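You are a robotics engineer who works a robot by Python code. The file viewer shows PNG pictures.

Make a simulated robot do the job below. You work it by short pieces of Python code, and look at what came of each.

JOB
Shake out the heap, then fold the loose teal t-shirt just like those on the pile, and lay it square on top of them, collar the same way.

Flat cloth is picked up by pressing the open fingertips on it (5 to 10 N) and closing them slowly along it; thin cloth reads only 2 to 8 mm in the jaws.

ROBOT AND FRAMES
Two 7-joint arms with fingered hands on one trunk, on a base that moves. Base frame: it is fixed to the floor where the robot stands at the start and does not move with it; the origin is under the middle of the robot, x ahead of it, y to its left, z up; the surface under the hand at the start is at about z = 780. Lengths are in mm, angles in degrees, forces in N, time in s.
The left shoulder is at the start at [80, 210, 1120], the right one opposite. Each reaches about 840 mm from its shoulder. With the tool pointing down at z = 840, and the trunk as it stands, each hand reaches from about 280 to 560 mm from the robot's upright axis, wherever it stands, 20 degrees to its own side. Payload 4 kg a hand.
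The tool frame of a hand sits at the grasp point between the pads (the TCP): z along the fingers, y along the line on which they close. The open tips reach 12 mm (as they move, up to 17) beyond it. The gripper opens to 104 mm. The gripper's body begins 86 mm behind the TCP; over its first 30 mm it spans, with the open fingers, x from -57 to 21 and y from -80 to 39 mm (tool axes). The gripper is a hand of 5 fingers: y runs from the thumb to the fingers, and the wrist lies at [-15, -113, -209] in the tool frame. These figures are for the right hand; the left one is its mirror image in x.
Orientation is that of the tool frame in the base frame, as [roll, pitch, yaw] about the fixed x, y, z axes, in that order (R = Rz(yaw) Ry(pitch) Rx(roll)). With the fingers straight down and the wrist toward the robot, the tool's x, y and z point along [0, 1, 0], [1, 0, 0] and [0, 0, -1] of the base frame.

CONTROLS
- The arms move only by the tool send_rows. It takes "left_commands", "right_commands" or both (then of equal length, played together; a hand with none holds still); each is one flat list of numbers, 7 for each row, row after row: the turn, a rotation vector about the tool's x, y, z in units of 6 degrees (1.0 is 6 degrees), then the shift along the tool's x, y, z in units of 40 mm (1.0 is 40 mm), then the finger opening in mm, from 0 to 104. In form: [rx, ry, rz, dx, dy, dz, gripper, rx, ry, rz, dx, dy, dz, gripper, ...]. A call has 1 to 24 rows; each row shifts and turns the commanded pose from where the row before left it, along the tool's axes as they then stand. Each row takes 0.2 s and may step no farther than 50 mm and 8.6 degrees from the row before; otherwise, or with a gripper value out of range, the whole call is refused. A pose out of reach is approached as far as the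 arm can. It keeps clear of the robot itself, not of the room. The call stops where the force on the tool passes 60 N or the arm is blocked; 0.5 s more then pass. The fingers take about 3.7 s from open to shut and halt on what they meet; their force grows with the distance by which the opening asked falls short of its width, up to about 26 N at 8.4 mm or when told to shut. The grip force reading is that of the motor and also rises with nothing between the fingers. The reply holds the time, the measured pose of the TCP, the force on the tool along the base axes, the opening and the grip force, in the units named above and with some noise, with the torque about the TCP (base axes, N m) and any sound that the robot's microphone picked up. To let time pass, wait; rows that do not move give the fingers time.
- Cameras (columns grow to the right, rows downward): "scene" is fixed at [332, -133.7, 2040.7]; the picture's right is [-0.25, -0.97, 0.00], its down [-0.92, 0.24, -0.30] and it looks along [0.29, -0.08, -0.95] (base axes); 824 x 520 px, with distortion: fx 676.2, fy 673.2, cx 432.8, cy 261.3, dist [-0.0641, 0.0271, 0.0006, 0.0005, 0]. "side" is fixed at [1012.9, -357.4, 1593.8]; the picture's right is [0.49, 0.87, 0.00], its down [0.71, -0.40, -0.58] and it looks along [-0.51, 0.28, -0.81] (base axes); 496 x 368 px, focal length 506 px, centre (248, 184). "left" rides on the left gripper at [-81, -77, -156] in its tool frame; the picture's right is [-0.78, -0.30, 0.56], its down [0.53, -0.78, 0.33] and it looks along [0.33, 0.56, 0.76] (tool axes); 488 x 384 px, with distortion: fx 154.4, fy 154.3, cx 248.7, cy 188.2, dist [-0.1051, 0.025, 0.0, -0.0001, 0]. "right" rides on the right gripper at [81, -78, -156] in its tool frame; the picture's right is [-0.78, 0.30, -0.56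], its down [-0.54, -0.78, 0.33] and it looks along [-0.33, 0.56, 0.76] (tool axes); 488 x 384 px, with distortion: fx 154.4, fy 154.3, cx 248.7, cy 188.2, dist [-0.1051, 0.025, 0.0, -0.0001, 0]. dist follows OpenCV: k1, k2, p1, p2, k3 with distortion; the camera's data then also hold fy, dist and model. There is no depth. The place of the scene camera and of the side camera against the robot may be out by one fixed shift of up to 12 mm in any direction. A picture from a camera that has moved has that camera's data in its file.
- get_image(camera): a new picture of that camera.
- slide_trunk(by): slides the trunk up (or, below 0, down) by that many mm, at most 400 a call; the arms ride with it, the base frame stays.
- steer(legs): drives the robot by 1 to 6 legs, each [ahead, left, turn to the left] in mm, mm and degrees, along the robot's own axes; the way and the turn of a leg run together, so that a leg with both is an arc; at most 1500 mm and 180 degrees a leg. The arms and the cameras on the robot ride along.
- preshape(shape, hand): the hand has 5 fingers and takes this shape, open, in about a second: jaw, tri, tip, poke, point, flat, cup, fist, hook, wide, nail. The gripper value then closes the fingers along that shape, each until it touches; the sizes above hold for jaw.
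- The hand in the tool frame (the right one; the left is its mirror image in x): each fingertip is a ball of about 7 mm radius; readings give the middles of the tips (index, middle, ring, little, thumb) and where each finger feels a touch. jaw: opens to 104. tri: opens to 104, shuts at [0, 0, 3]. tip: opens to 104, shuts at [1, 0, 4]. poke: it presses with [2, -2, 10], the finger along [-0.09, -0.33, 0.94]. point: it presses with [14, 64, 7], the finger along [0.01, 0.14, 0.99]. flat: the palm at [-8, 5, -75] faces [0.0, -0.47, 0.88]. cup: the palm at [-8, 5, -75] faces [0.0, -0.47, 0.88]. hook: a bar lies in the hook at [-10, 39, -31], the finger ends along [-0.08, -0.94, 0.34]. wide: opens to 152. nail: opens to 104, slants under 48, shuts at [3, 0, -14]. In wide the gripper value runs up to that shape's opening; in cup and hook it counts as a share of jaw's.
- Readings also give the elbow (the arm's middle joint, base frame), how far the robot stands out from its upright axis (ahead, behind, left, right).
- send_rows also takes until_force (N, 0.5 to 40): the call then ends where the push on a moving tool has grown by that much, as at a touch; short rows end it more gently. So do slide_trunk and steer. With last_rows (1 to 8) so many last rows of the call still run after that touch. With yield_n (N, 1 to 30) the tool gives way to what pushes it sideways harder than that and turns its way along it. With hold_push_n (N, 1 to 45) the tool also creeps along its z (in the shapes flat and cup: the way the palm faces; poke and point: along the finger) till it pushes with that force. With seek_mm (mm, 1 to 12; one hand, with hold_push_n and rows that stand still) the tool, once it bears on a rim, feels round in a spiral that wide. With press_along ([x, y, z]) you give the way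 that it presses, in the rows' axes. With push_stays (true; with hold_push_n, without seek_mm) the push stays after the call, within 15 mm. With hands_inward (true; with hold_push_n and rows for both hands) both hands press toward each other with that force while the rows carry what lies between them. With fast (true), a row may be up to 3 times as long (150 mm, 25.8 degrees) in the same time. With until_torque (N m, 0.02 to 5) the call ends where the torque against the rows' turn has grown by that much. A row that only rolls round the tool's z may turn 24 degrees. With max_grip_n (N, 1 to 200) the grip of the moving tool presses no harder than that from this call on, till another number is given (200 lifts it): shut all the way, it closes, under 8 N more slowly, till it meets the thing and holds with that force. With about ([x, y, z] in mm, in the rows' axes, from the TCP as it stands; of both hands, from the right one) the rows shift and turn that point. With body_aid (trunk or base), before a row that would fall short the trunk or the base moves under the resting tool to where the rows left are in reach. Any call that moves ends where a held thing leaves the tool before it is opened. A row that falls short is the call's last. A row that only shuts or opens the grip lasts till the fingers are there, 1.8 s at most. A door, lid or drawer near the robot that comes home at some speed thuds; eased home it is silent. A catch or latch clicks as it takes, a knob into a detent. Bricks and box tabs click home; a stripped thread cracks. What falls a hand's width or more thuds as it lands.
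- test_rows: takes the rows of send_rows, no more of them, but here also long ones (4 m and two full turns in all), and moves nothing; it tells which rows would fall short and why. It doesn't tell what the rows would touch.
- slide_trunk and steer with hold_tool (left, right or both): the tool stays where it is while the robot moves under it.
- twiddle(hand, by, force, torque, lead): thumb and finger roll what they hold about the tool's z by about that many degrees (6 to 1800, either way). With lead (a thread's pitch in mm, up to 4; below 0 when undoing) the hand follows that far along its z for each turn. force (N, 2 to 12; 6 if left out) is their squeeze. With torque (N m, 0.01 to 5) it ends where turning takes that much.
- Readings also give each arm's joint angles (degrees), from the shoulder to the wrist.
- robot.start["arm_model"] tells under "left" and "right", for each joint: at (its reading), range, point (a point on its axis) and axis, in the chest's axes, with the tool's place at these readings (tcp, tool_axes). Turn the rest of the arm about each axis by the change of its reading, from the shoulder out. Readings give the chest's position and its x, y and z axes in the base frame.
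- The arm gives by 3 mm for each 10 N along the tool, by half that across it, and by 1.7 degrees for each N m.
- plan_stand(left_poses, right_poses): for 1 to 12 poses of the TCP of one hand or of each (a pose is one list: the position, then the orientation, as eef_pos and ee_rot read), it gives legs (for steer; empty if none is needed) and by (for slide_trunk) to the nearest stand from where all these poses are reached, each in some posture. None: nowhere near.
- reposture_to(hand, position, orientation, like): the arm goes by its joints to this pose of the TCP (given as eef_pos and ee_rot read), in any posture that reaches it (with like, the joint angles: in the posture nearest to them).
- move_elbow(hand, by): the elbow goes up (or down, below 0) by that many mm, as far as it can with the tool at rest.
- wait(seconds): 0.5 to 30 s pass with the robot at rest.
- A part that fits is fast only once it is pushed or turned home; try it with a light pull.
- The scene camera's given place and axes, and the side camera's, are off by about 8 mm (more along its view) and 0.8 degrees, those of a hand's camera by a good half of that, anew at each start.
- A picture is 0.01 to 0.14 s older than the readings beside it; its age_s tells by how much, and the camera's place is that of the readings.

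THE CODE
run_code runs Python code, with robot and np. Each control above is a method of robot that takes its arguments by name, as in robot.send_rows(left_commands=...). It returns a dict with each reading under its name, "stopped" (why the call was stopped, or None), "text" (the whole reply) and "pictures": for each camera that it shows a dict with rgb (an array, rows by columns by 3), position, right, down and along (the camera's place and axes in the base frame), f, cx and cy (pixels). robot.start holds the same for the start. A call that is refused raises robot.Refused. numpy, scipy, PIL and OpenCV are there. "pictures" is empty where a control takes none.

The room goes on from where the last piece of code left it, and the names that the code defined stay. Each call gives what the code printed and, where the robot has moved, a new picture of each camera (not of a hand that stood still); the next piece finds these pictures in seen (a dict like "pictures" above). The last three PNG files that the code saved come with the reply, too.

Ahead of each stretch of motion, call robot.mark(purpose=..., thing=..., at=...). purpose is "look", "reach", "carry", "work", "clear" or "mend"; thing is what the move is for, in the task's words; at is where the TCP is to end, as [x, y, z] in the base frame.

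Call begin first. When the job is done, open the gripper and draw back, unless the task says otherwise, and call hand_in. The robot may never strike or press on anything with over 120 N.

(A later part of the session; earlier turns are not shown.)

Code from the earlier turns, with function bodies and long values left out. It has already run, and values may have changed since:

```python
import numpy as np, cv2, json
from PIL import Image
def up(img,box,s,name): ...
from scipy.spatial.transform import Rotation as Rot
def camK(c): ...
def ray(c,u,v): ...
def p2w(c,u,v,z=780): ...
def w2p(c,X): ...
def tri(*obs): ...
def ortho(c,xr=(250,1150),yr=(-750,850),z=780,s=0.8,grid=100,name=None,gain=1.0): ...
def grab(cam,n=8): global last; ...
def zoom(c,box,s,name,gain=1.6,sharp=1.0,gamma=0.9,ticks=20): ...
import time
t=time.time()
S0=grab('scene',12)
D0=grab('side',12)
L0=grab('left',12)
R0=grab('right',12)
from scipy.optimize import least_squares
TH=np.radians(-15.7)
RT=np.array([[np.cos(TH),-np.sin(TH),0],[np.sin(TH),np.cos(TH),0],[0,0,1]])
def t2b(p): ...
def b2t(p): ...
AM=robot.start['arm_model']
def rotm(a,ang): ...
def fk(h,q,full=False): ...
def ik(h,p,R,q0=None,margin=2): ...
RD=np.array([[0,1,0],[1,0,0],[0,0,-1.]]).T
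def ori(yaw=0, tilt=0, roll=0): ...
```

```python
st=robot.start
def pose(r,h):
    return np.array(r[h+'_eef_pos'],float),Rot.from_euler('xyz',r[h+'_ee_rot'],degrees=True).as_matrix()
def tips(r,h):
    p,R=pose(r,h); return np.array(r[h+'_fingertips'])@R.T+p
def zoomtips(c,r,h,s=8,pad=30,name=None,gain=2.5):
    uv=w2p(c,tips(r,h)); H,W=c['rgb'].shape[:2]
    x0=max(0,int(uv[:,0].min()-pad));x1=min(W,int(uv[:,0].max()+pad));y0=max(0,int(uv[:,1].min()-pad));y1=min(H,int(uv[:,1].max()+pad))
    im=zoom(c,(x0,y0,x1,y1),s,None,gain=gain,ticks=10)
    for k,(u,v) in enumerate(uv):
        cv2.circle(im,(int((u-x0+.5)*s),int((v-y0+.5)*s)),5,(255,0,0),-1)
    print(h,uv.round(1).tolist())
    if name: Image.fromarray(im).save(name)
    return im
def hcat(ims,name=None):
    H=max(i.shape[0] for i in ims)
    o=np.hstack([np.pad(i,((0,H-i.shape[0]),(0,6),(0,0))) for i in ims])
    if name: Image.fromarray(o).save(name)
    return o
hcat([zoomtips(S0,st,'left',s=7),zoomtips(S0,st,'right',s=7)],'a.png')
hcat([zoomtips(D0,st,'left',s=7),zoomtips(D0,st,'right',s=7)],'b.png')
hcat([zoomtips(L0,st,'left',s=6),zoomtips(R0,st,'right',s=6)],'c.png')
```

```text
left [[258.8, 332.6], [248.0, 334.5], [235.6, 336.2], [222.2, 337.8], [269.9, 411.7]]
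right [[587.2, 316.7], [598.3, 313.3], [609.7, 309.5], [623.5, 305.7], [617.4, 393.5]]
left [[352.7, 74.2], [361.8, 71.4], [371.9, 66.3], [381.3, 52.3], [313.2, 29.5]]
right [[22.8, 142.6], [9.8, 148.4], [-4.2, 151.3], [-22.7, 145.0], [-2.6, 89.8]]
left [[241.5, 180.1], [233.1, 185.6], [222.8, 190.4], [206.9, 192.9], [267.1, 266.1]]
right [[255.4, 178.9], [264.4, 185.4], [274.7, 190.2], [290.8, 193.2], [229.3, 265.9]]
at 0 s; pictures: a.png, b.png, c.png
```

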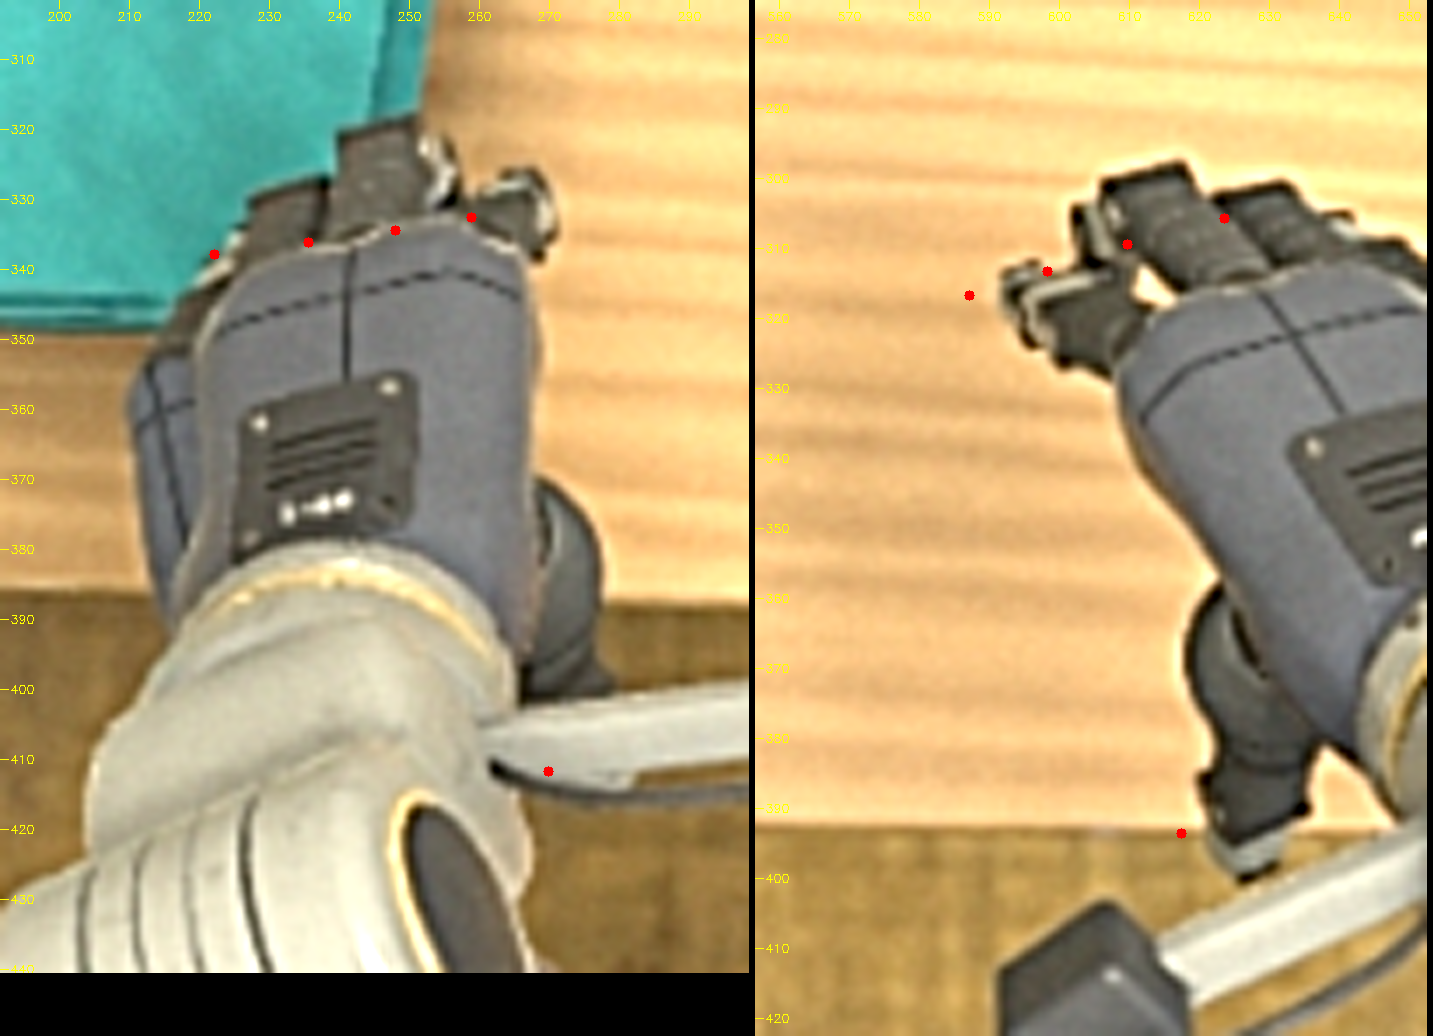

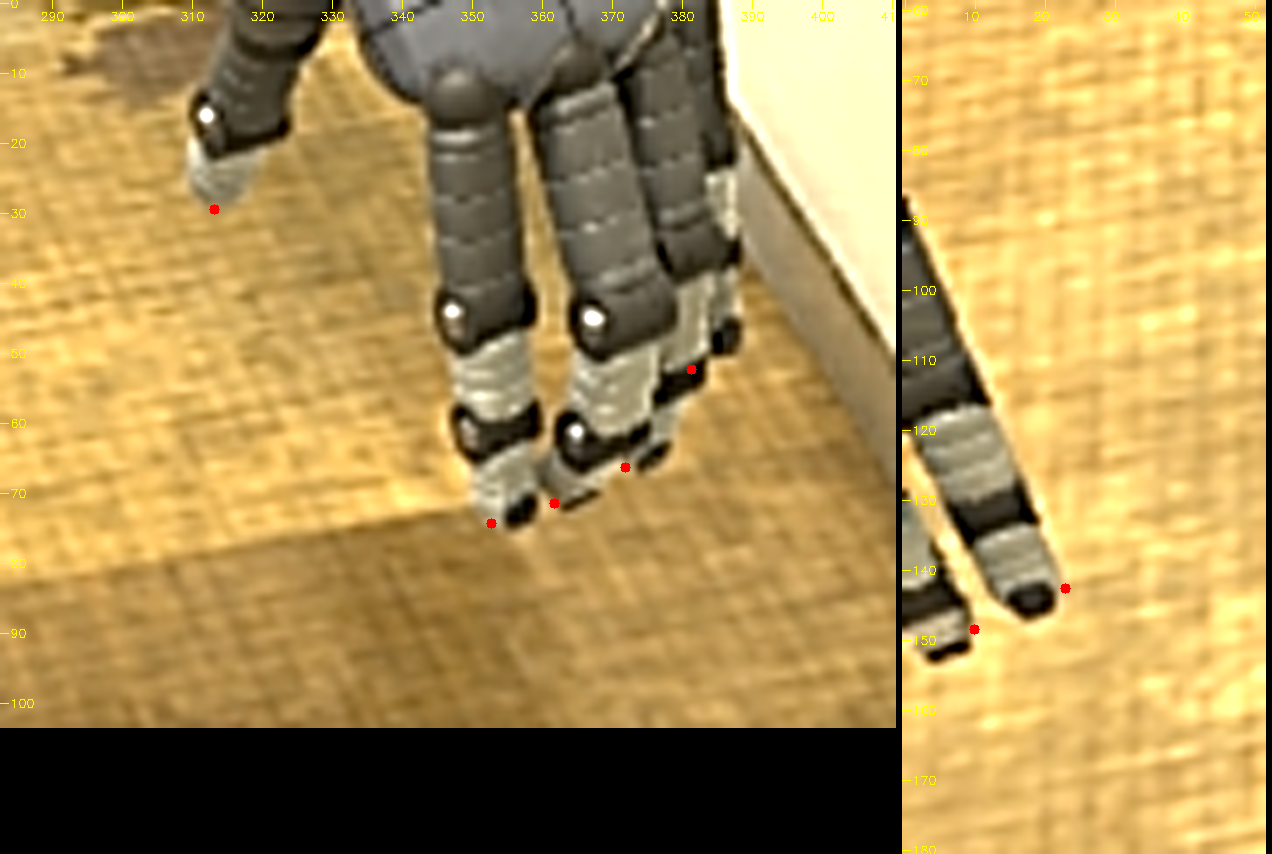

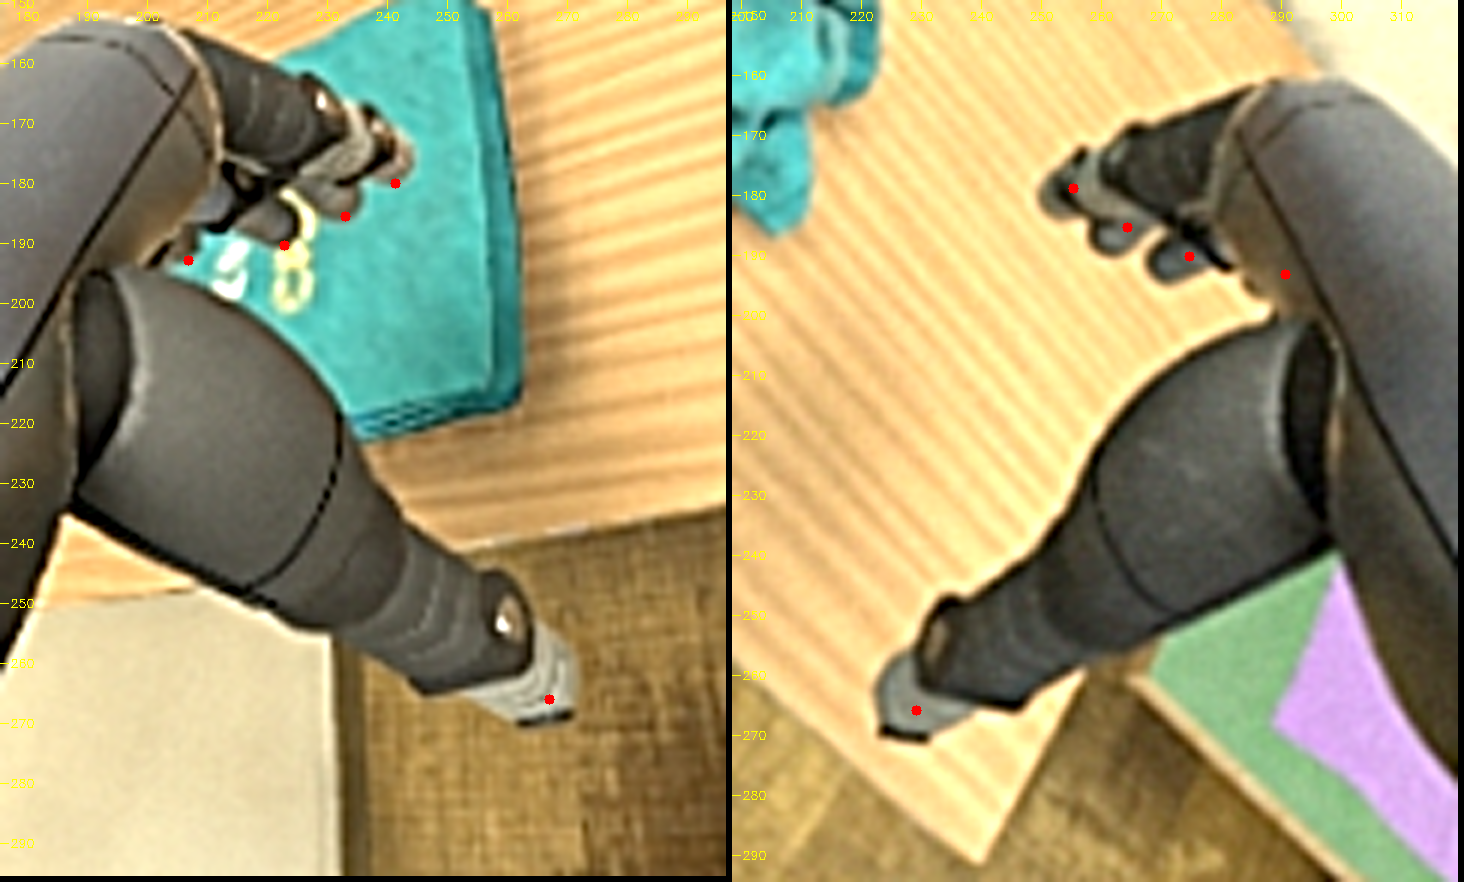

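```python
CORR={k:np.zeros(6) for k in ('scene','side','left','right')}
def fix(c,name,x=None):
    x=CORR[name] if x is None else x
    R=np.array([c['right'],c['down'],c['along']],float)  # rows = cam axes
    d=dict(c); R2=Rot.from_rotvec(np.radians(x[:3])).as_matrix()@R
    d['right'],d['down'],d['along']=R2; d['position']=np.array(c['position'])+R.T@x[3:]
    return d
tl=tips(st,'left');tr=tips(st,'right')
KN=[('scene',S0,tl[0],(266.5,330)),('scene',S0,tr[0],(595.5,316)),('scene',S0,tr[4],(626.5,395)),
('side',D0,tl[0],(354,71)),('side',D0,tl[4],(314,24.5)),('side',D0,tl[1],(364,68)),('side',D0,tr[0],(18.5,141.5)),('side',D0,tr[1],(6,147.5)),
('left',L0,tl[0],(240.5,176)),('left',L0,tl[1],(231.5,182)),('left',L0,tl[2],(221,185.5)),('left',L0,tl[4],(266.5,264.5)),
('right',R0,tr[0],(253.5,180)),('right',R0,tr[1],(261.5,186.5)),('right',R0,tr[2],(272,191)),('right',R0,tr[4],(227.5,266))]
SH=[([('scene',S0,(695,393)),('right',R0,(240,291.5))],780),
([('scene',S0,(413,256)),('side',D0,(252,277)),('left',L0,(351,121))],None),
([('scene',S0,(429,256)),('side',D0,(224,264)),('left',L0,(365,113))],None),
([('scene',S0,(398,249)),('side',D0,(276,308)),('left',L0,(336,130))],None),
([('scene',S0,(523,320)),('side',D0,(121.5,267)),('right',R0,(193,187))],None),
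([('scene',S0,(536,303)),('side',D0,(107,287)),('right',R0,(206,187))],None),
([('scene',S0,(253,210)),('side',D0,(460,294)),('right',R0,(133,41))],None),
([('scene',S0,(175,297)),('side',D0,(479,188)),('left',L0,(224,197))],None),
]
EDGE=[('scene',S0,(0,380.5)),('scene',S0,(400,390)),('scene',S0,(600,392.5)),('scene',S0,(200,385.5)),('side',D0,(375,154)),('side',D0,(95,213)),('left',L0,(290,234.5)),('left',L0,(190,249.7)),('right',R0,(100,168.5)),('right',R0,(203,261))]
names=['scene','side','left','right']
def BA(KN,SH,EDGE,zt=780):
    X0=[tri(*[(c,*uv) for n,c,uv in o])[0] for o,z in SH]
    def f(x):
        C={n:x[6*i:6*i+6] for i,n in enumerate(names)};r=[]
        for n in names:
            s=1 if n in('scene','side') else 0.55
            r+=list(C[n][:3]/(0.6*s))+list(C[n][3:]/(8*s))
        for n,c,X,uv in KN: r+=list((w2p(fix(c,n,C[n]),X[None])[0]-uv)/1.0)
        for j,(o,z) in enumerate(SH):
            X=x[27+3*j:30+3*j]
            for n,c,uv in o: r+=list((w2p(fix(c,n,C[n]),X[None])[0]-uv)/1.3)
            if z: r.append((X[2]-x[26])/1)
        for n,c,uv in EDGE:
            X=p2w(fix(c,n,C[n]),*uv,z=x[26]); r.append((X[0]*np.cos(x[24])+X[1]*np.sin(x[24])-x[25])/3)
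        r.append((x[26]-zt)/3)
        return np.array(r)
    s=least_squares(f,np.r_[np.zeros(24),TH,499,780,np.ravel(X0)],loss='soft_l1')
    return s
s=BA(KN,SH,EDGE)
np.set_printoptions(suppress=True,precision=1,linewidth=150)
for i,n in enumerate(names): CORR[n]=s.x[6*i:6*i+6]; print(n,CORR[n].round(2))
print(np.degrees(s.x[24]),s.x[25:27]); print(s.x[27:].reshape(-1,3)); print(s.fun[24:])
```

```text
scene [-0.2  0.3  0.3 -6.6  5.4  3. ]
side [-0.   0.1 -0.3  1.5  1.9 12.9]
left [ 0.3 -0.3  0.4  0.3  3.8  3.5]
right [-0.2  0.1 -0.2  3.2 -0.7 -3.5]
-15.364079919639336 [498.  778.4]
[[ 344.9 -627.3  778.4]
 [ 710.7 -182.5  850.5]
 [ 688.9 -207.5  880.7]
 [ 753.1 -161.3  790.3]
 [ 557.6 -355.3  788.4]
 [ 582.  -389.3  790.2]
 [ 888.8   94.1  826.1]
 [ 752.2  264.7  832.2]]
[-0.3  1.   0.2  0.6 -0.5 -1.1  0.3 -0.5 -0.2  1.  -0.5 -0.3  0.2  0.  -0.6  0.  -0.1  0.4  0.4  0.   0.4  1.3 -0.6 -1.1 -0.2  0.1  0.8  0.   0.4
  0.2 -0.3 -0.3  0.1 -0.1 -0.3  0.1  0.   0.2  0.4  0.2  0.1 -0.2 -0.4  0.1  2.5  5.4  0.4  0.8 -2.1  0.3 -0.3  0.2 -0.1  0.   0.3 -0.1 -0.4  0.1
 -0.2 -0.1  0.7  0.3 -0.2  0.5 -0.1  0.1  0.4 -0.1 -0.  -0.5  0.7 -0.8 -0.9 -0.2 -0.6 -0.3 -0.   0.   0.7 -0.1 -0.3 -0.1 -0.1 -0.2  1.3 -0.   0.9
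 -2.1  0.3 -0.5]
at 0 s; pictures: none, as the robot has not moved
```

```python
TH=np.radians(-15.4)
RT=np.array([[np.cos(TH),-np.sin(TH),0],[np.sin(TH),np.cos(TH),0],[0,0,1]])
_grab=grab
def grab(cam,n=4):
    return fix(_grab(cam,n),cam)
S0f,D0f,L0f,R0f=fix(S0,'scene'),fix(D0,'side'),fix(L0,'left'),fix(R0,'right')
def gz(c,box,s,name=None,lo=10,hi=130,sharp=1.0,ticks=10):
    x0,y0,x1,y1=box
    f=c.get('f32',c['rgb'].astype(float))[y0:y1,x0:x1].astype(np.float32)
    g=(f[...,1]+f[...,2])/2
    d=dict(f32=np.zeros(c['rgb'].shape,np.float32),rgb=c['rgb'])
    m=np.clip((f[...,0]-0.75*f[...,1])/15,0,1)[...,None]
    gg=np.repeat(((g-lo)/(hi-lo)*255)[...,None],3,2)
    d['f32'][y0:y1,x0:x1]=gg*(1-m)+f*m*0.8
    return zoom(d,box,s,name,gain=1,sharp=sharp,gamma=1,ticks=ticks)
gz(D0,(205,255,290,355),10,'a.png',lo=10,hi=125)
gz(S0,(390,210,465,300),11,'b.png',lo=20,hi=105)
for o in [[(S0f,427,229),(D0f,248,336)],[(S0f,404,243),(D0f,264,306)],[(S0f,401,252),(D0f,267,283)],[(S0f,440,227),(D0f,222,347)]]:
    X,e=tri(*o);print(b2t(X),e)
```

```text
[806.6 -11.4 800.9] [1.0, 1.0]
[771.2  27.7 816.1] [5.0, 5.0]
[745.   35.1 841.4] [1.1, 1.1]
[812.4 -45.5 796.7] [9.9, 9.9]
at 0 s; pictures: a.png, b.png
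```

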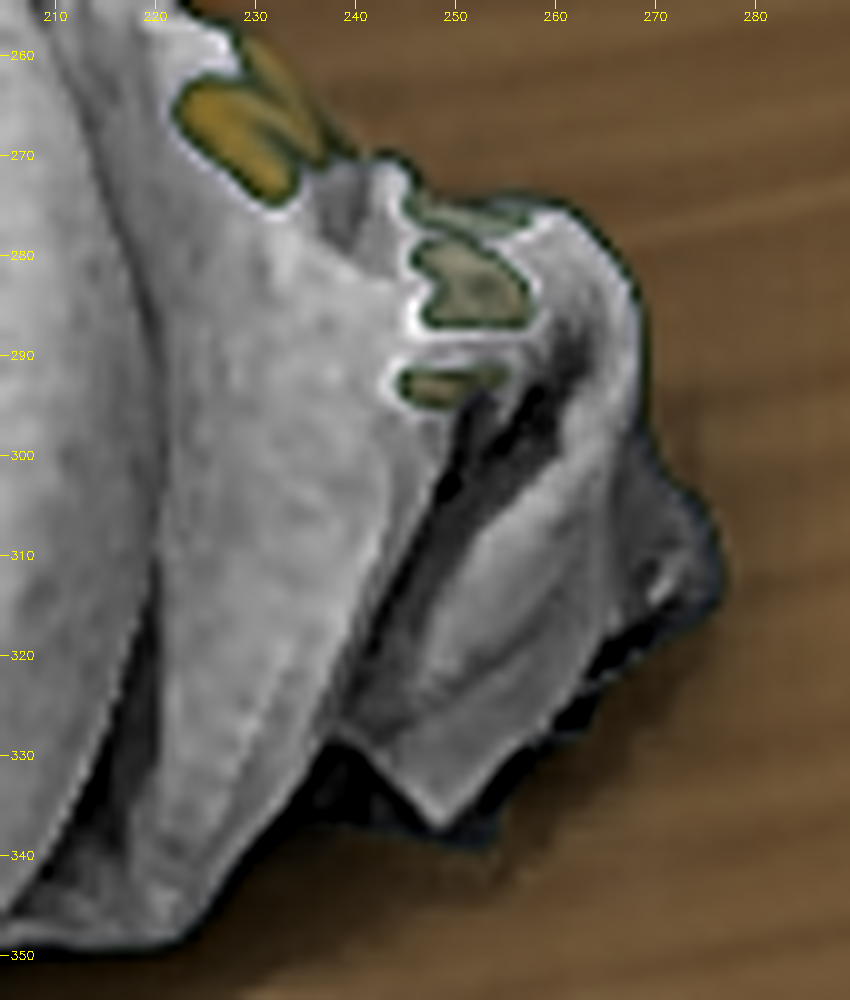

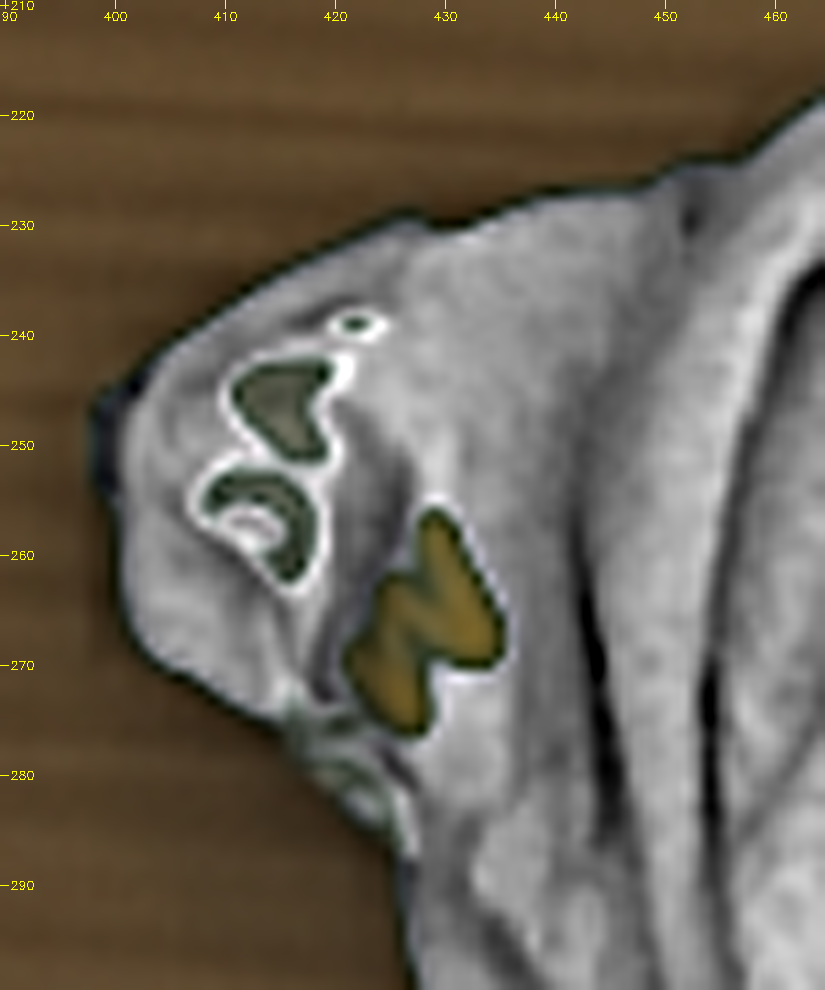

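```python
from scipy.interpolate import PchipInterpolator
from scipy.spatial.transform import RotationSpline, Slerp
ST=dict(robot.start)
def upd(r):
    global ST
    ST={**ST,**{k:v for k,v in r.items() if k!='pictures'}}; return r
def tp(h):
    p,R=pose(ST,h); return b2t(p),RT.T@R
def ytr(R):
    M=R@RD.T; a=Rot.from_matrix(M).as_euler('ZYX',degrees=True); return np.array([a[0],-a[1],a[2]])
def show(r=None):
    if r is not None and r.get('stopped'): print('STOPPED',r['stopped'])
    for h in('left','right'):
        p,R=tp(h); print(h[0],p,'ytr',ytr(R),'g',ST[h+'_grip_width'],'gf',ST[h+'_finger_force'],'F',b2t(ST[h+'_contact_force']),'q',np.round(ST[h+'_joint angles']).astype(int).tolist())
    b=ST['robot x, y, heading']; print('t',ST['time'],'base',b2t([b[0],b[1],0])[:2],round(b[2]-np.degrees(TH),1),'chest z',ST['chest position'][2])
GC={'left':104.,'right':104.}
def mkrows(p0,R0,ps,Rs,gs):
    out=[]
    for p,R,g in zip(ps,Rs,gs):
        out+=list(Rot.from_matrix(R0.T@R).as_rotvec(degrees=True)/6)+list(R0.T@(p-p0)/40)+[float(np.clip(g,0,104))]
        p0,R0=p,R
    return [float(x) for x in out]
def plan(W,step=42,rstep=7.5,n=None,ease=True):
    # W: hand -> list of (pos, R or None, grip or None); all lists equally long
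    K=len(next(iter(W.values())));D={}
    for h,w in W.items():
        p,R=tp(h);ps=[p];Rs=[R];gs=[GC[h]]
        for a in w:
            ps.append(ps[-1] if a[0] is None else np.array(a[0],float));Rs.append(Rs[-1] if len(a)<2 or a[1] is None else a[1]);gs.append(gs[-1] if len(a)<3 or a[2] is None else a[2])
        D[h]=(np.array(ps),Rot.from_matrix(Rs),np.array(gs,float))
    seg=np.full(K,0.05)
    for ps,Rs,gs in D.values():
        seg=np.maximum(seg,np.linalg.norm(np.diff(ps,axis=0),axis=1)/step)
        seg=np.maximum(seg,np.degrees((Rs[:-1].inv()*Rs[1:]).magnitude())/rstep)
    t=np.r_[0,np.cumsum(seg)];N=n or max(1,int(np.ceil(t[-1])))
    while True:
        w=np.ones(N)
        if ease and N>=4: w[0]=0.55;w[-1]=0.45
        if ease and N>=8: w[1]=0.9;w[-2]=0.8
        s=np.clip(np.cumsum(w)/w.sum()*t[-1],0,t[-1]);out={};ok=True
        for h,(ps,Rs,gs) in D.items():
            P_=PchipInterpolator(t,ps)(s);R_=Slerp(t,Rs)(s);G=np.array([gs[min(K,np.searchsorted(t,x-1e-9))] if x>0 else gs[1] for x in s])
            d=np.linalg.norm(np.diff(np.vstack([ps[0],P_]),axis=0),axis=1).max()
            RR=Rot.concatenate([Rs[0],R_]);a=np.degrees((RR[:-1].inv()*RR[1:]).magnitude()).max()
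            if d>min(step*1.17,49.5 if step<=49 else 149) or a>min(rstep*1.13,8.5 if rstep<=8.5 else 25): ok=False
            out[h]=(P_,R_.as_matrix(),G)
        if ok: return out
        N+=1
def rows_of(pl): return {h:mkrows(*tp(h),*v) for h,v in pl.items()}
def test(W,**k):
    rw=rows_of(plan(W,**k));N=len(next(iter(rw.values())))//7
    if N>24: rw=rows_of(plan(W,step=1e9,rstep=1e9,n=24)) if False else {h:v[:24*7] for h,v in rw.items()}
    r=robot.test_rows(**{h+'_commands':v for h,v in rw.items()});print(N,'rows:',r['text'][:600])
def run(pl,quiet=False,**kw):
    rw=rows_of(pl);N=len(next(iter(rw.values())))//7;i=0;nc=int(np.ceil(N/24));per=int(np.ceil(N/nc))
    while i<N:
        r=upd(robot.send_rows(**{h+'_commands':v[7*i:7*(i+per)] for h,v in rw.items()},**kw));i+=per
        for h in rw: GC[h]=rw[h][min(7*i,7*N)-1]
        if r['stopped']: break
    if not quiet: print(N,'rows');show(r);extra(r)
    return r
def extra(r):
    for l in r['text'].split('\n'):
        if not any(l.startswith(k+':') for k in robot.start.keys()): print('  |',l)
def go(W,step=42,rstep=7.5,n=None,ease=True,quiet=False,**kw): return run(plan(W,step,rstep,n,ease),quiet,**kw)
def leg_to(u,v,hd):
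    b=ST['robot x, y, heading'];g=t2b([u,v,0])[:2]-np.array(b[:2]);a=np.radians(b[2])
    d=np.array([[np.cos(a),np.sin(a)],[-np.sin(a),np.cos(a)]])@g;th=np.radians(hd)+TH-a
    if abs(th)>1e-3: d=np.linalg.solve(np.array([[np.sin(th),-(1-np.cos(th))],[1-np.cos(th),np.sin(th)]])/th,d)
    return [float(d[0]),float(d[1]),float(np.degrees(th))]
def mark(purpose,thing,at): robot.mark(purpose=purpose,thing=thing,at=[float(x) for x in t2b(at)])
def tortho(c,ur=(400,1250),vr=(-600,750),z=785,s=0.9,grid=100,name=None,gain=1.7,sharp=0.7):
    us=np.arange(ur[1],ur[0],-1/s); vs=np.arange(vr[1],vr[0],-1/s)
    V,U=np.meshgrid(vs,us)
    uv=w2p(c,t2b(np.stack([U,V,np.full_like(U,z)],-1))).astype(np.float32)
    f=c.get('f32',c['rgb']).astype(np.float32)
    if sharp: f=f+sharp*(f-cv2.GaussianBlur(f,(0,0),1.5))
    im=np.clip(cv2.remap(f,uv[...,0],uv[...,1],cv2.INTER_CUBIC)*gain,0,255).astype(np.uint8)
    if grid:
        for x in range(int(np.ceil(ur[0]/grid))*grid,ur[1]+1,grid):
            r=int((ur[1]-x)*s); cv2.putText(im,str(x),(2,r+4),0,0.42,(0,0,255),1)
            for y in range(int(np.ceil(vr[0]/grid))*grid,vr[1]+1,grid):
                cv2.drawMarker(im,(int((vr[1]-y)*s),r),(0,0,255),cv2.MARKER_CROSS,7,1)
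        for y in range(int(np.ceil(vr[0]/grid))*grid,vr[1]+1,grid):
            cv2.putText(im,str(y),(int((vr[1]-y)*s)-14,12),0,0.42,(0,0,255),1)
    if name: Image.fromarray(im).save(name)
    return im
tortho(L0f,ur=(-200,900),vr=(-700,1100),z=0,s=0.6,name='a.png',gain=2.2)
tortho(R0f,ur=(-200,900),vr=(-900,1100),z=0,s=0.6,name='b.png',gain=2.2)
tortho(S0f,ur=(500,900),vr=(-300,750),z=830,s=1.3,grid=50,name='c.png')
print(leg_to(215,-90,0))
```

```text
[201.40483367495975, -119.08754709938533, -15.399999999999999]
at 0 s; pictures: a.png, b.png, c.png
```

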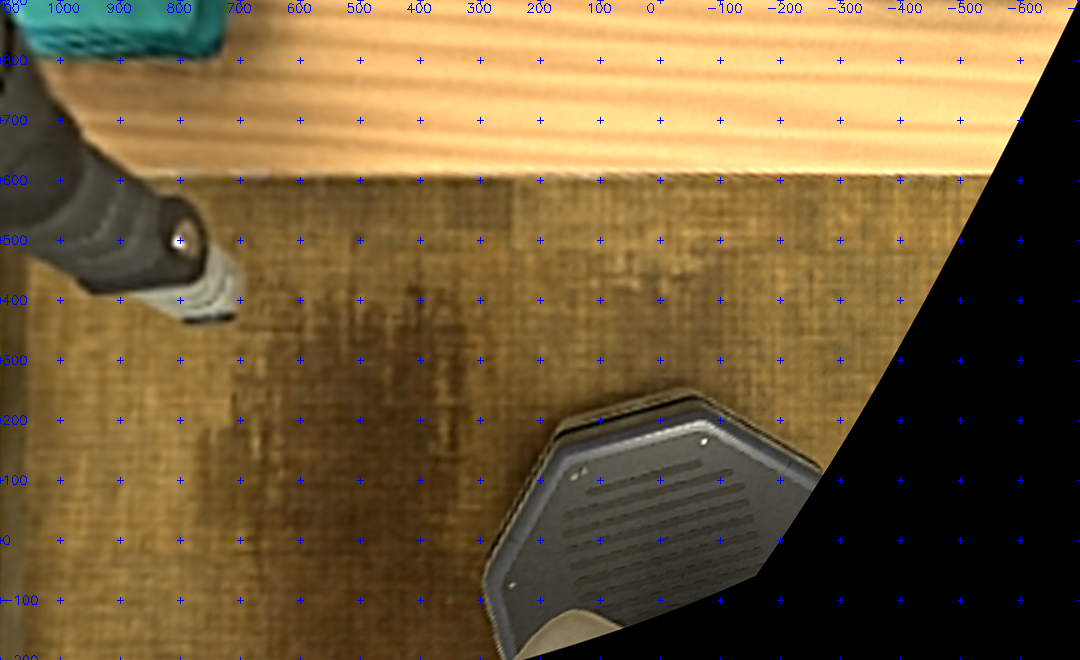

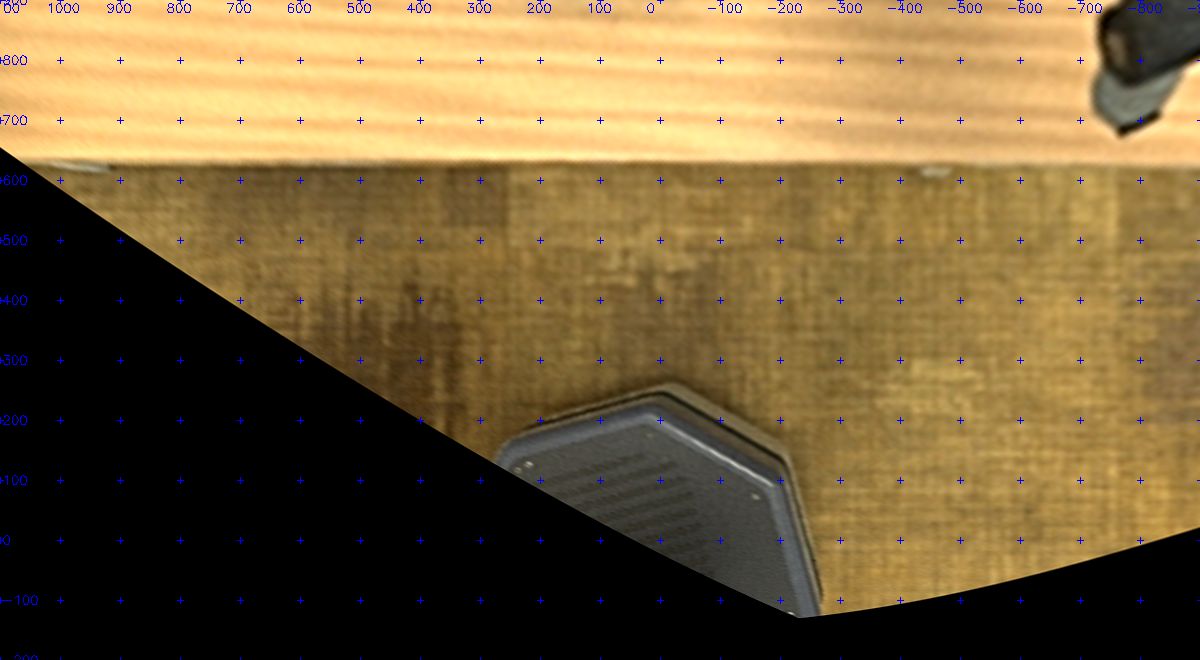

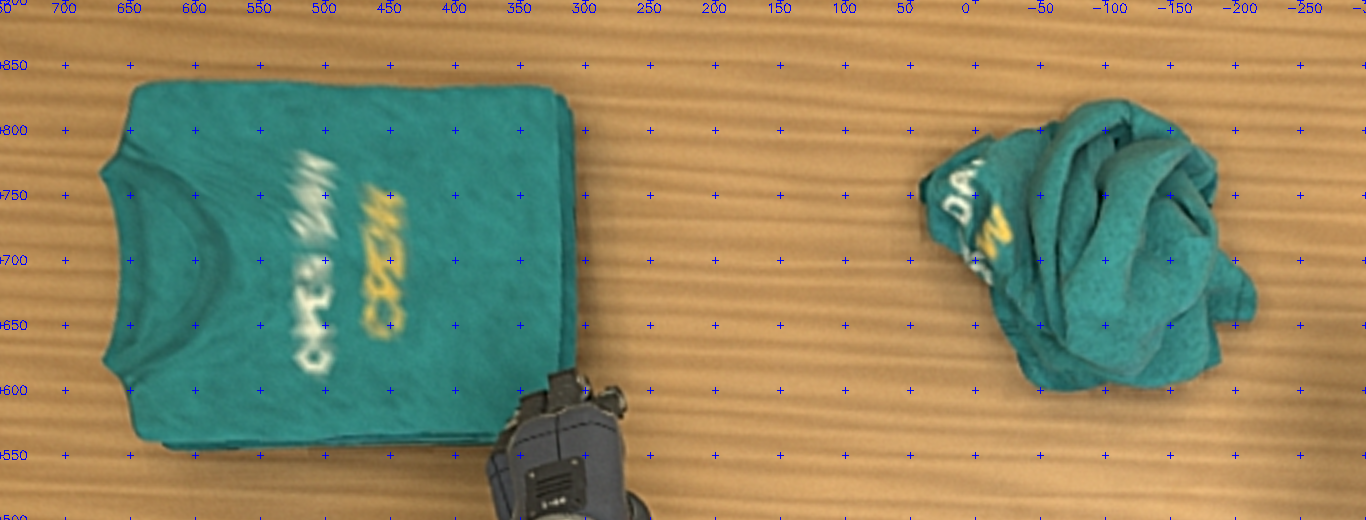

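```python
mark('reach','collar of the loose teal t-shirt',[782,5,795])
r=upd(robot.steer(legs=[leg_to(250,-90,0)])); show(r); extra(r)
W={'right':[([740,-130,1000],ori(25,0),60),([782,5,905],ori(35,0),60)],
   'left':[([700,170,1060],ori(-15,5),104),([660,270,1050],ori(-25,10),104)]}
test(W)
```

```text
l [ 771.4  -23.  1071.3] ytr [-0.1 -0.2 -0. ] g 103.6 gf 0.1 F [ 0.2 -1.8  0.5] q [-40, 73, 25, 92, -43, -116, -11]
r [ 668.6 -505.7 1078.2] ytr [-0.1 -0.  -0. ] g 103.6 gf 0.1 F [ 0.7  0.5 -2.4] q [68, 74, -28, 100, 66, -115, 7]
t 2.5 base [246.9 -88.8] -0.3 chest z 1119.8
14 rows: left hand would fall short: row 14 (row 14: the arm would meet the robot's body; short by 7.0 mm and 1.0 degrees; another posture of the arm reaches the last pose; with body_aid the robot looks for a place from which the rows are in reach)
left fingertips at the last pose, as now bent (base frame): [[747.0, 44.0, 1057.0], [759.0, 56.0, 1056.0], [771.0, 69.0, 1060.0], [776.0, 85.0, 1079.0], [664.0, 124.0, 1038.0]]
right fingertips at the last pose, as now bent (base frame): [[807.0, -177.0, 902.0], [814.0, -192.0, 901.0], [819.0, -208.0, 905.0], [823.0, -223.0, 924.0], [699.0, -222.0, 903.0]]
at 3 s; pictures: scene, right, left, side
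```

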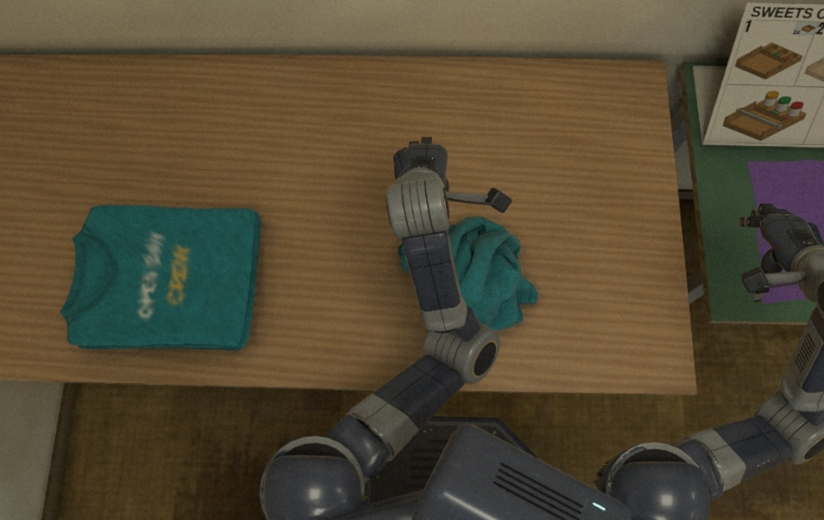

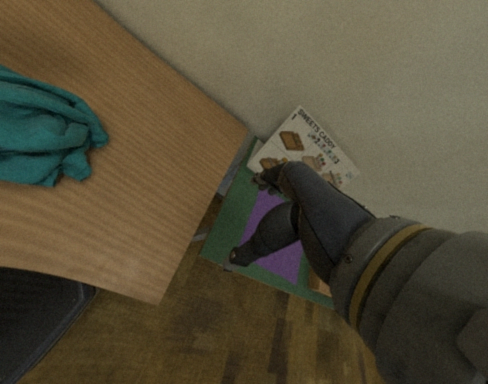

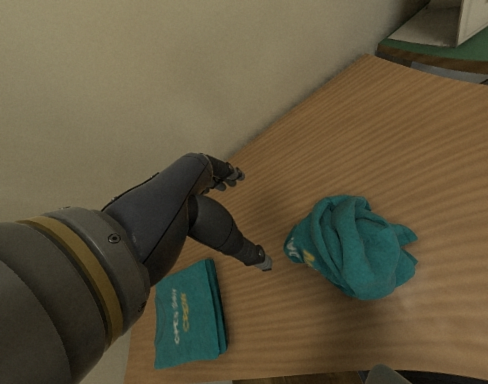

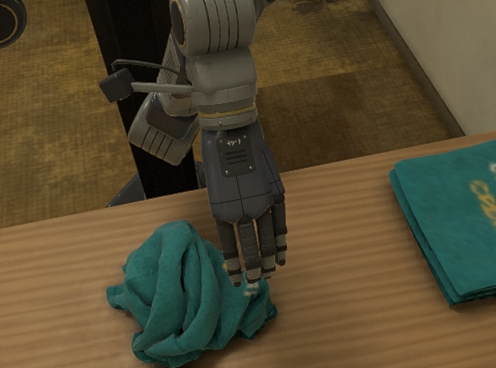

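```python
W={'right':[([735,-160,1020],ori(22,5),60),([782,5,905],ori(35,0),60)],
   'left':[([765,210,1065],ori(-5,15),104),([740,300,1060],ori(-10,25),104)]}
pl=plan(W);rw=rows_of(pl)
r=robot.test_rows(**{h+'_commands':v for h,v in rw.items()});print(r.keys(),r['text'][:400])
if 'short' not in r['text'].split('\n')[0] : run(pl)
```

```text
dict_keys(['stopped', 'text', 'every row is in reach', 'left fingertips at the last pose, as now bent (base frame)', 'right fingertips at the last pose, as now bent (base frame)', 'pictures']) every row is in reach
left fingertips at the last pose, as now bent (base frame): [[839.0, 65.0, 1082.0], [847.0, 80.0, 1081.0], [854.0, 96.0, 1085.0], [851.0, 114.0, 1101.0], [745.0, 116.0, 1033.0]]
right fingertips at the last pose, as now bent (base frame): [[807.0, -176.0, 902.0], [814.0, -192.0, 901.0], [819.0, -208.0, 905.0], [822.0, -223.0, 924.0], [699.0, -221.0, 903.0]]
14 rows
l [ 740.2  301.5 1059.8] ytr [-10.   25.3  -0. ] g 103.6 gf 0.1 F [ 0.4  0.2 -0.1] q [-9, 105, 83, 105, -44, -107, -96]
r [780.6   6.3 905.2] ytr [35.  -0.1  0.1] g 59.8 gf 0.0 F [-3.1  1.2 -0.2] q [6, 77, -75, 80, 53, -71, 36]
t 6.5 base [246.9 -88.8] -0.3 chest z 1119.9
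  | left joints allow a turn about the tool's z of: [30.0, -190.0]
  | right joints allow a turn about the tool's z of: [120.0, -100.0]
at 6 s; pictures: scene, right, left, side
```

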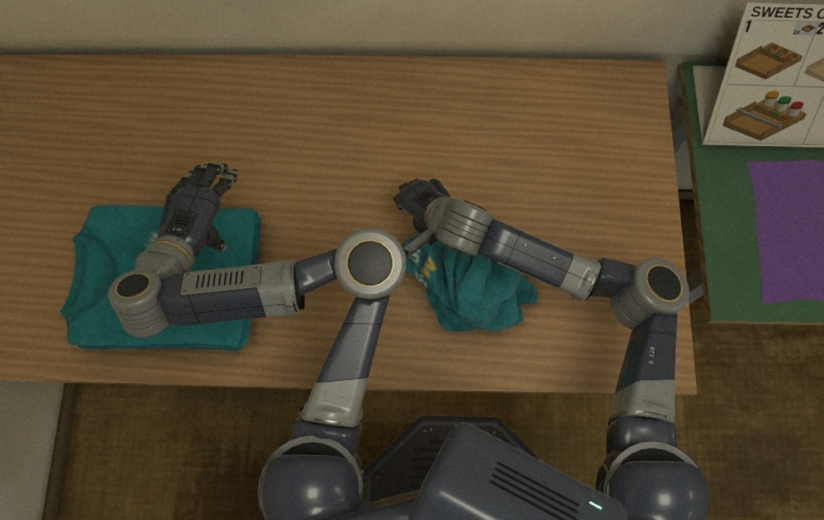

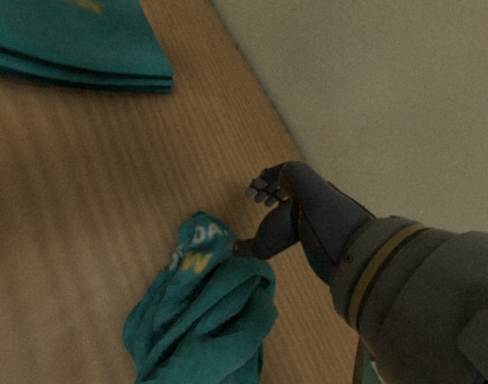

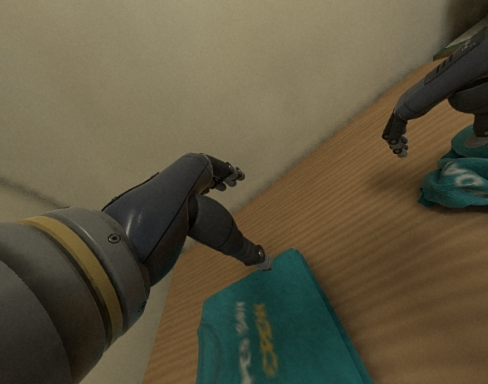

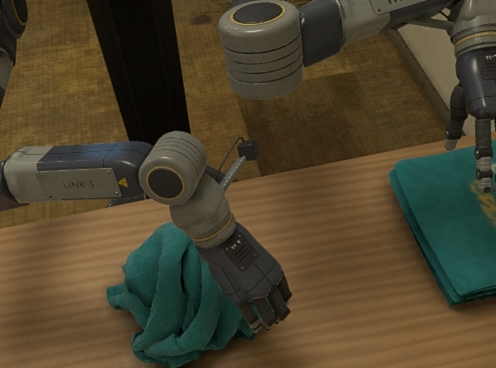

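```python
def chest():
    return np.array(ST['chest position']),np.array(ST['chest axes']).T
def ikt(h,p,R,q0=None,base=None,cz=None):
    if base is None:
        c,A=chest()
        if cz: c=np.array([c[0],c[1],cz])
        pc=A.T@(t2b(p)-c);Rc=A.T@RT@R
    else:
        A=Rot.from_euler('z',base[2],degrees=True).as_matrix();c=np.array([base[0],base[1],cz or ST['chest position'][2]])
        pc=A.T@(np.array(p)-c);Rc=A.T@R
    q,e=ik(h,pc,Rc,q0 if q0 is not None else ST[h+'_joint angles'])
    el=fk(h,q,True)[2][3];el=A@el+c
    return q.round(),round(e,1),(b2t(el) if base is None else el).round()
def handcam(h,p,R):
    c=dict(L0f if h=='left' else R0f);p0,R0_=pose(robot.start,h);Rb=RT@R;M=Rb@R0_.T
    c['position']=t2b(p)+M@(c['position']-p0)
    for k in('right','down','along'): c[k]=M@c[k]
    return c
print(b2t(ST['left_elbow']),b2t(ST['right_elbow']))
QN=[40,85,-60,95,50,-80,40]
for p,o in [([700,250,1040],(-45,20)),([720,230,1040],(-60,20)),([720,230,1040],(-60,40))]:
    print(ikt('left',p,ori(*o),QN))
    c=handcam('left',np.array(p)+[0,0,345],ori(*o));print(w2p(c,t2b([[720,-80,z] for z in (800,1000,1200,1400,1570)])).round().tolist())
for p,o in [([780,5,795],(35,0)),([750,-40,1100],(30,20)),([720,-80,1230],(25,50)),([720,-80,1230],(25,35))]:
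    print(ikt('right',p,ori(*o)))
```

```text
[ 610.6   54.1 1195. ] [ 613.  -353.9 1049. ]
(array([ 70.,  61., -33.,  94.,  93., -97., -33.]), np.float64(0.0), array([402., 364., 960.]))
[[368.0, 212.0], [359.0, 184.0], [344.0, 140.0], [315.0, 70.0], [272.0, -44.0]]
(array([ 67.,  68., -41.,  82., 105., -97., -45.]), np.float64(0.0), array([423., 376., 994.]))
[[351.0, 215.0], [339.0, 190.0], [320.0, 151.0], [287.0, 89.0], [239.0, 5.0]]
(array([  60.,   52.,  -21.,   82.,  103., -100.,  -51.]), np.float64(0.0), array([434., 319., 921.]))
[[387.0, 266.0], [368.0, 230.0], [343.0, 183.0], [306.0, 122.0], [266.0, 62.0]]
(array([  7.,  66., -83.,  76.,  43., -59.,  38.]), np.float64(0.0), array([ 594., -355.,  995.]))
(array([ 16.,  88., -57., 102.,  50., -84.,  46.]), np.float64(0.0), array([ 609., -398., 1100.]))
(array([ 21.,  90., -47., 119.,  32., -84.,  53.]), np.float64(0.0), array([ 599., -423., 1105.]))
(array([ 14.,  94., -38., 108.,  44., -98.,  44.]), np.float64(0.0), array([ 615., -383., 1127.]))
at 6 s; pictures: none, as the robot has not moved
```

```python
def repost(h,p,R,like=None):
    r=upd(robot.reposture_to(hand=h,position=[float(x) for x in t2b(p)],orientation=[float(x) for x in Rot.from_matrix(RT@R).as_euler('xyz',degrees=True)],**({'like':[float(x) for x in like]} if like is not None else {})))
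    show(r);extra(r);return r
mark('clear','left arm, out of the way of the t-shirt',[700,250,1040])
repost('left',[700,250,1040],ori(-45,20),[70,65,-40,94,90,-95,-30])
mark('reach','collar of the loose teal t-shirt',[782,5,795])
go({'right':[([782,5,840],ori(35,0),60)]},step=25,quiet=True)
r=go({'right':[([782,5,788],ori(35,0),60)]},step=6,ease=False,until_force=7)
```

```text
l [ 700.3  249.8 1040.4] ytr [-44.9  19.9  -0.3] g 103.6 gf 0.0 F [-2.1 -1.4 -2.2] q [89, 82, -66, 94, 121, -71, -41]
r [780.9   6.3 905.6] ytr [35.  -0.1  0.1] g 59.8 gf 0.2 F [-1.7  0.6  0.8] q [6, 77, -75, 80, 53, -71, 36]
t 11.9 base [246.9 -88.8] -0.3 chest z 1120.9
9 rows
STOPPED stopped in row 8 (right hand): the force on the tool changed by as much as was asked; the commanded pose now lies on the row's line, as far along as the tool got
l [ 700.3  249.7 1040.3] ytr [-45.   20.   -0.3] g 103.6 gf 0.0 F [-2.2  2.8 -1.4] q [89, 82, -66, 94, 121, -71, -41]
r [781.8   5.6 805.9] ytr [35.  -0.1 -0.2] g 60.2 gf 0.1 F [-1.2 -0.5  3. ] q [7, 66, -82, 76, 44, -61, 37]
t 15.4 base [246.9 -88.8] -0.3 chest z 1120.1
  | right joints allow a turn about the tool's z of: [110.0, -90.0]
  | stopped in row 8 (right hand): the force on the tool changed by as much as was asked; the commanded pose now lies on the row's line, as far along as the tool got
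at 15 s; pictures: scene, right, left, side
```

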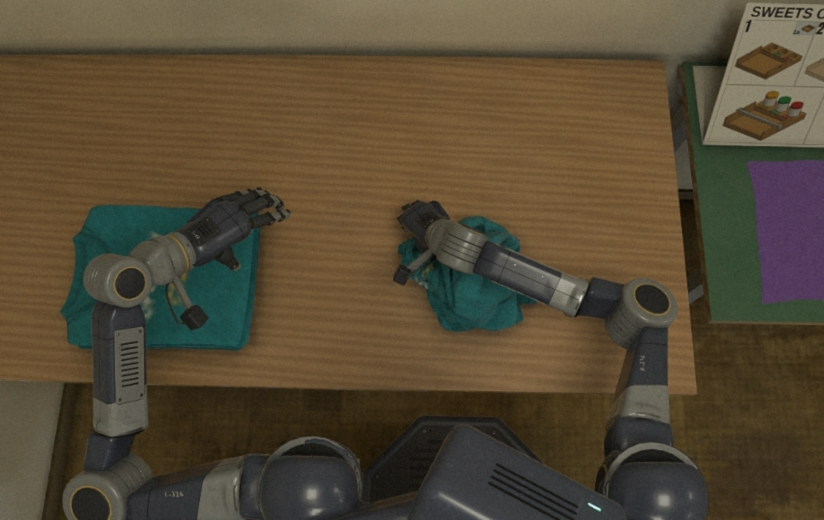

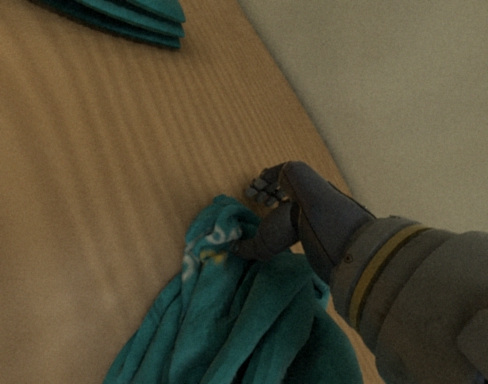

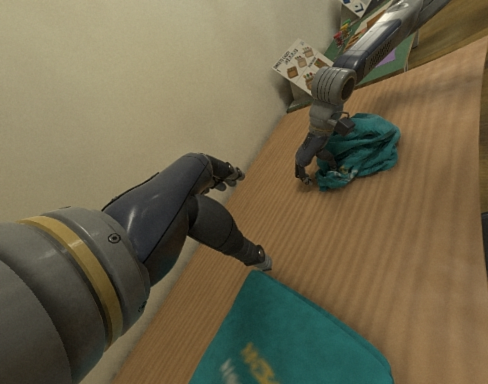

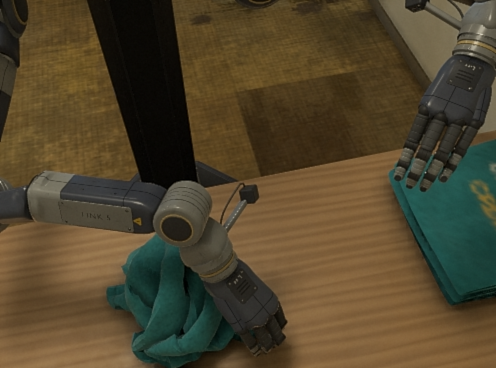

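```python
def still(G,n=1,**kw):
    # G: hand -> list of gripper values, one row each
    cmd={h+'_commands':[x for g in gs for x in [0,0,0,0,0,0,float(g)]] for h,gs in G.items()}
    r=upd(robot.send_rows(**cmd,**kw))
    for h in G: GC[h]=G[h][-1]
    show(r);extra(r);return r
r=still({'right':[60,60,60,60,50,40,30,20,10,0,0,0]},hold_push_n=7)
```

```text
l [ 700.1  249.8 1040.5] ytr [-45.   20.   -0.2] g 103.6 gf 0.0 F [-2.3  0.4 -2.3] q [89, 82, -66, 94, 121, -71, -41]
r [782.7   5.7 803.1] ytr [35.   0.3 -0.2] g 12.9 gf 26.0 F [-0.6 -0.6  6.9] q [7, 66, -82, 76, 43, -60, 37]
t 19.3 base [246.9 -88.8] -0.3 chest z 1120.2
  | left_mean force: [-2.23, 1.09, -1.57]
  | right_mean force: [-1.26, -0.18, 6.23]
  | right joints allow a turn about the tool's z of: [110.0, -90.0]
at 19 s; pictures: scene, right, side
```

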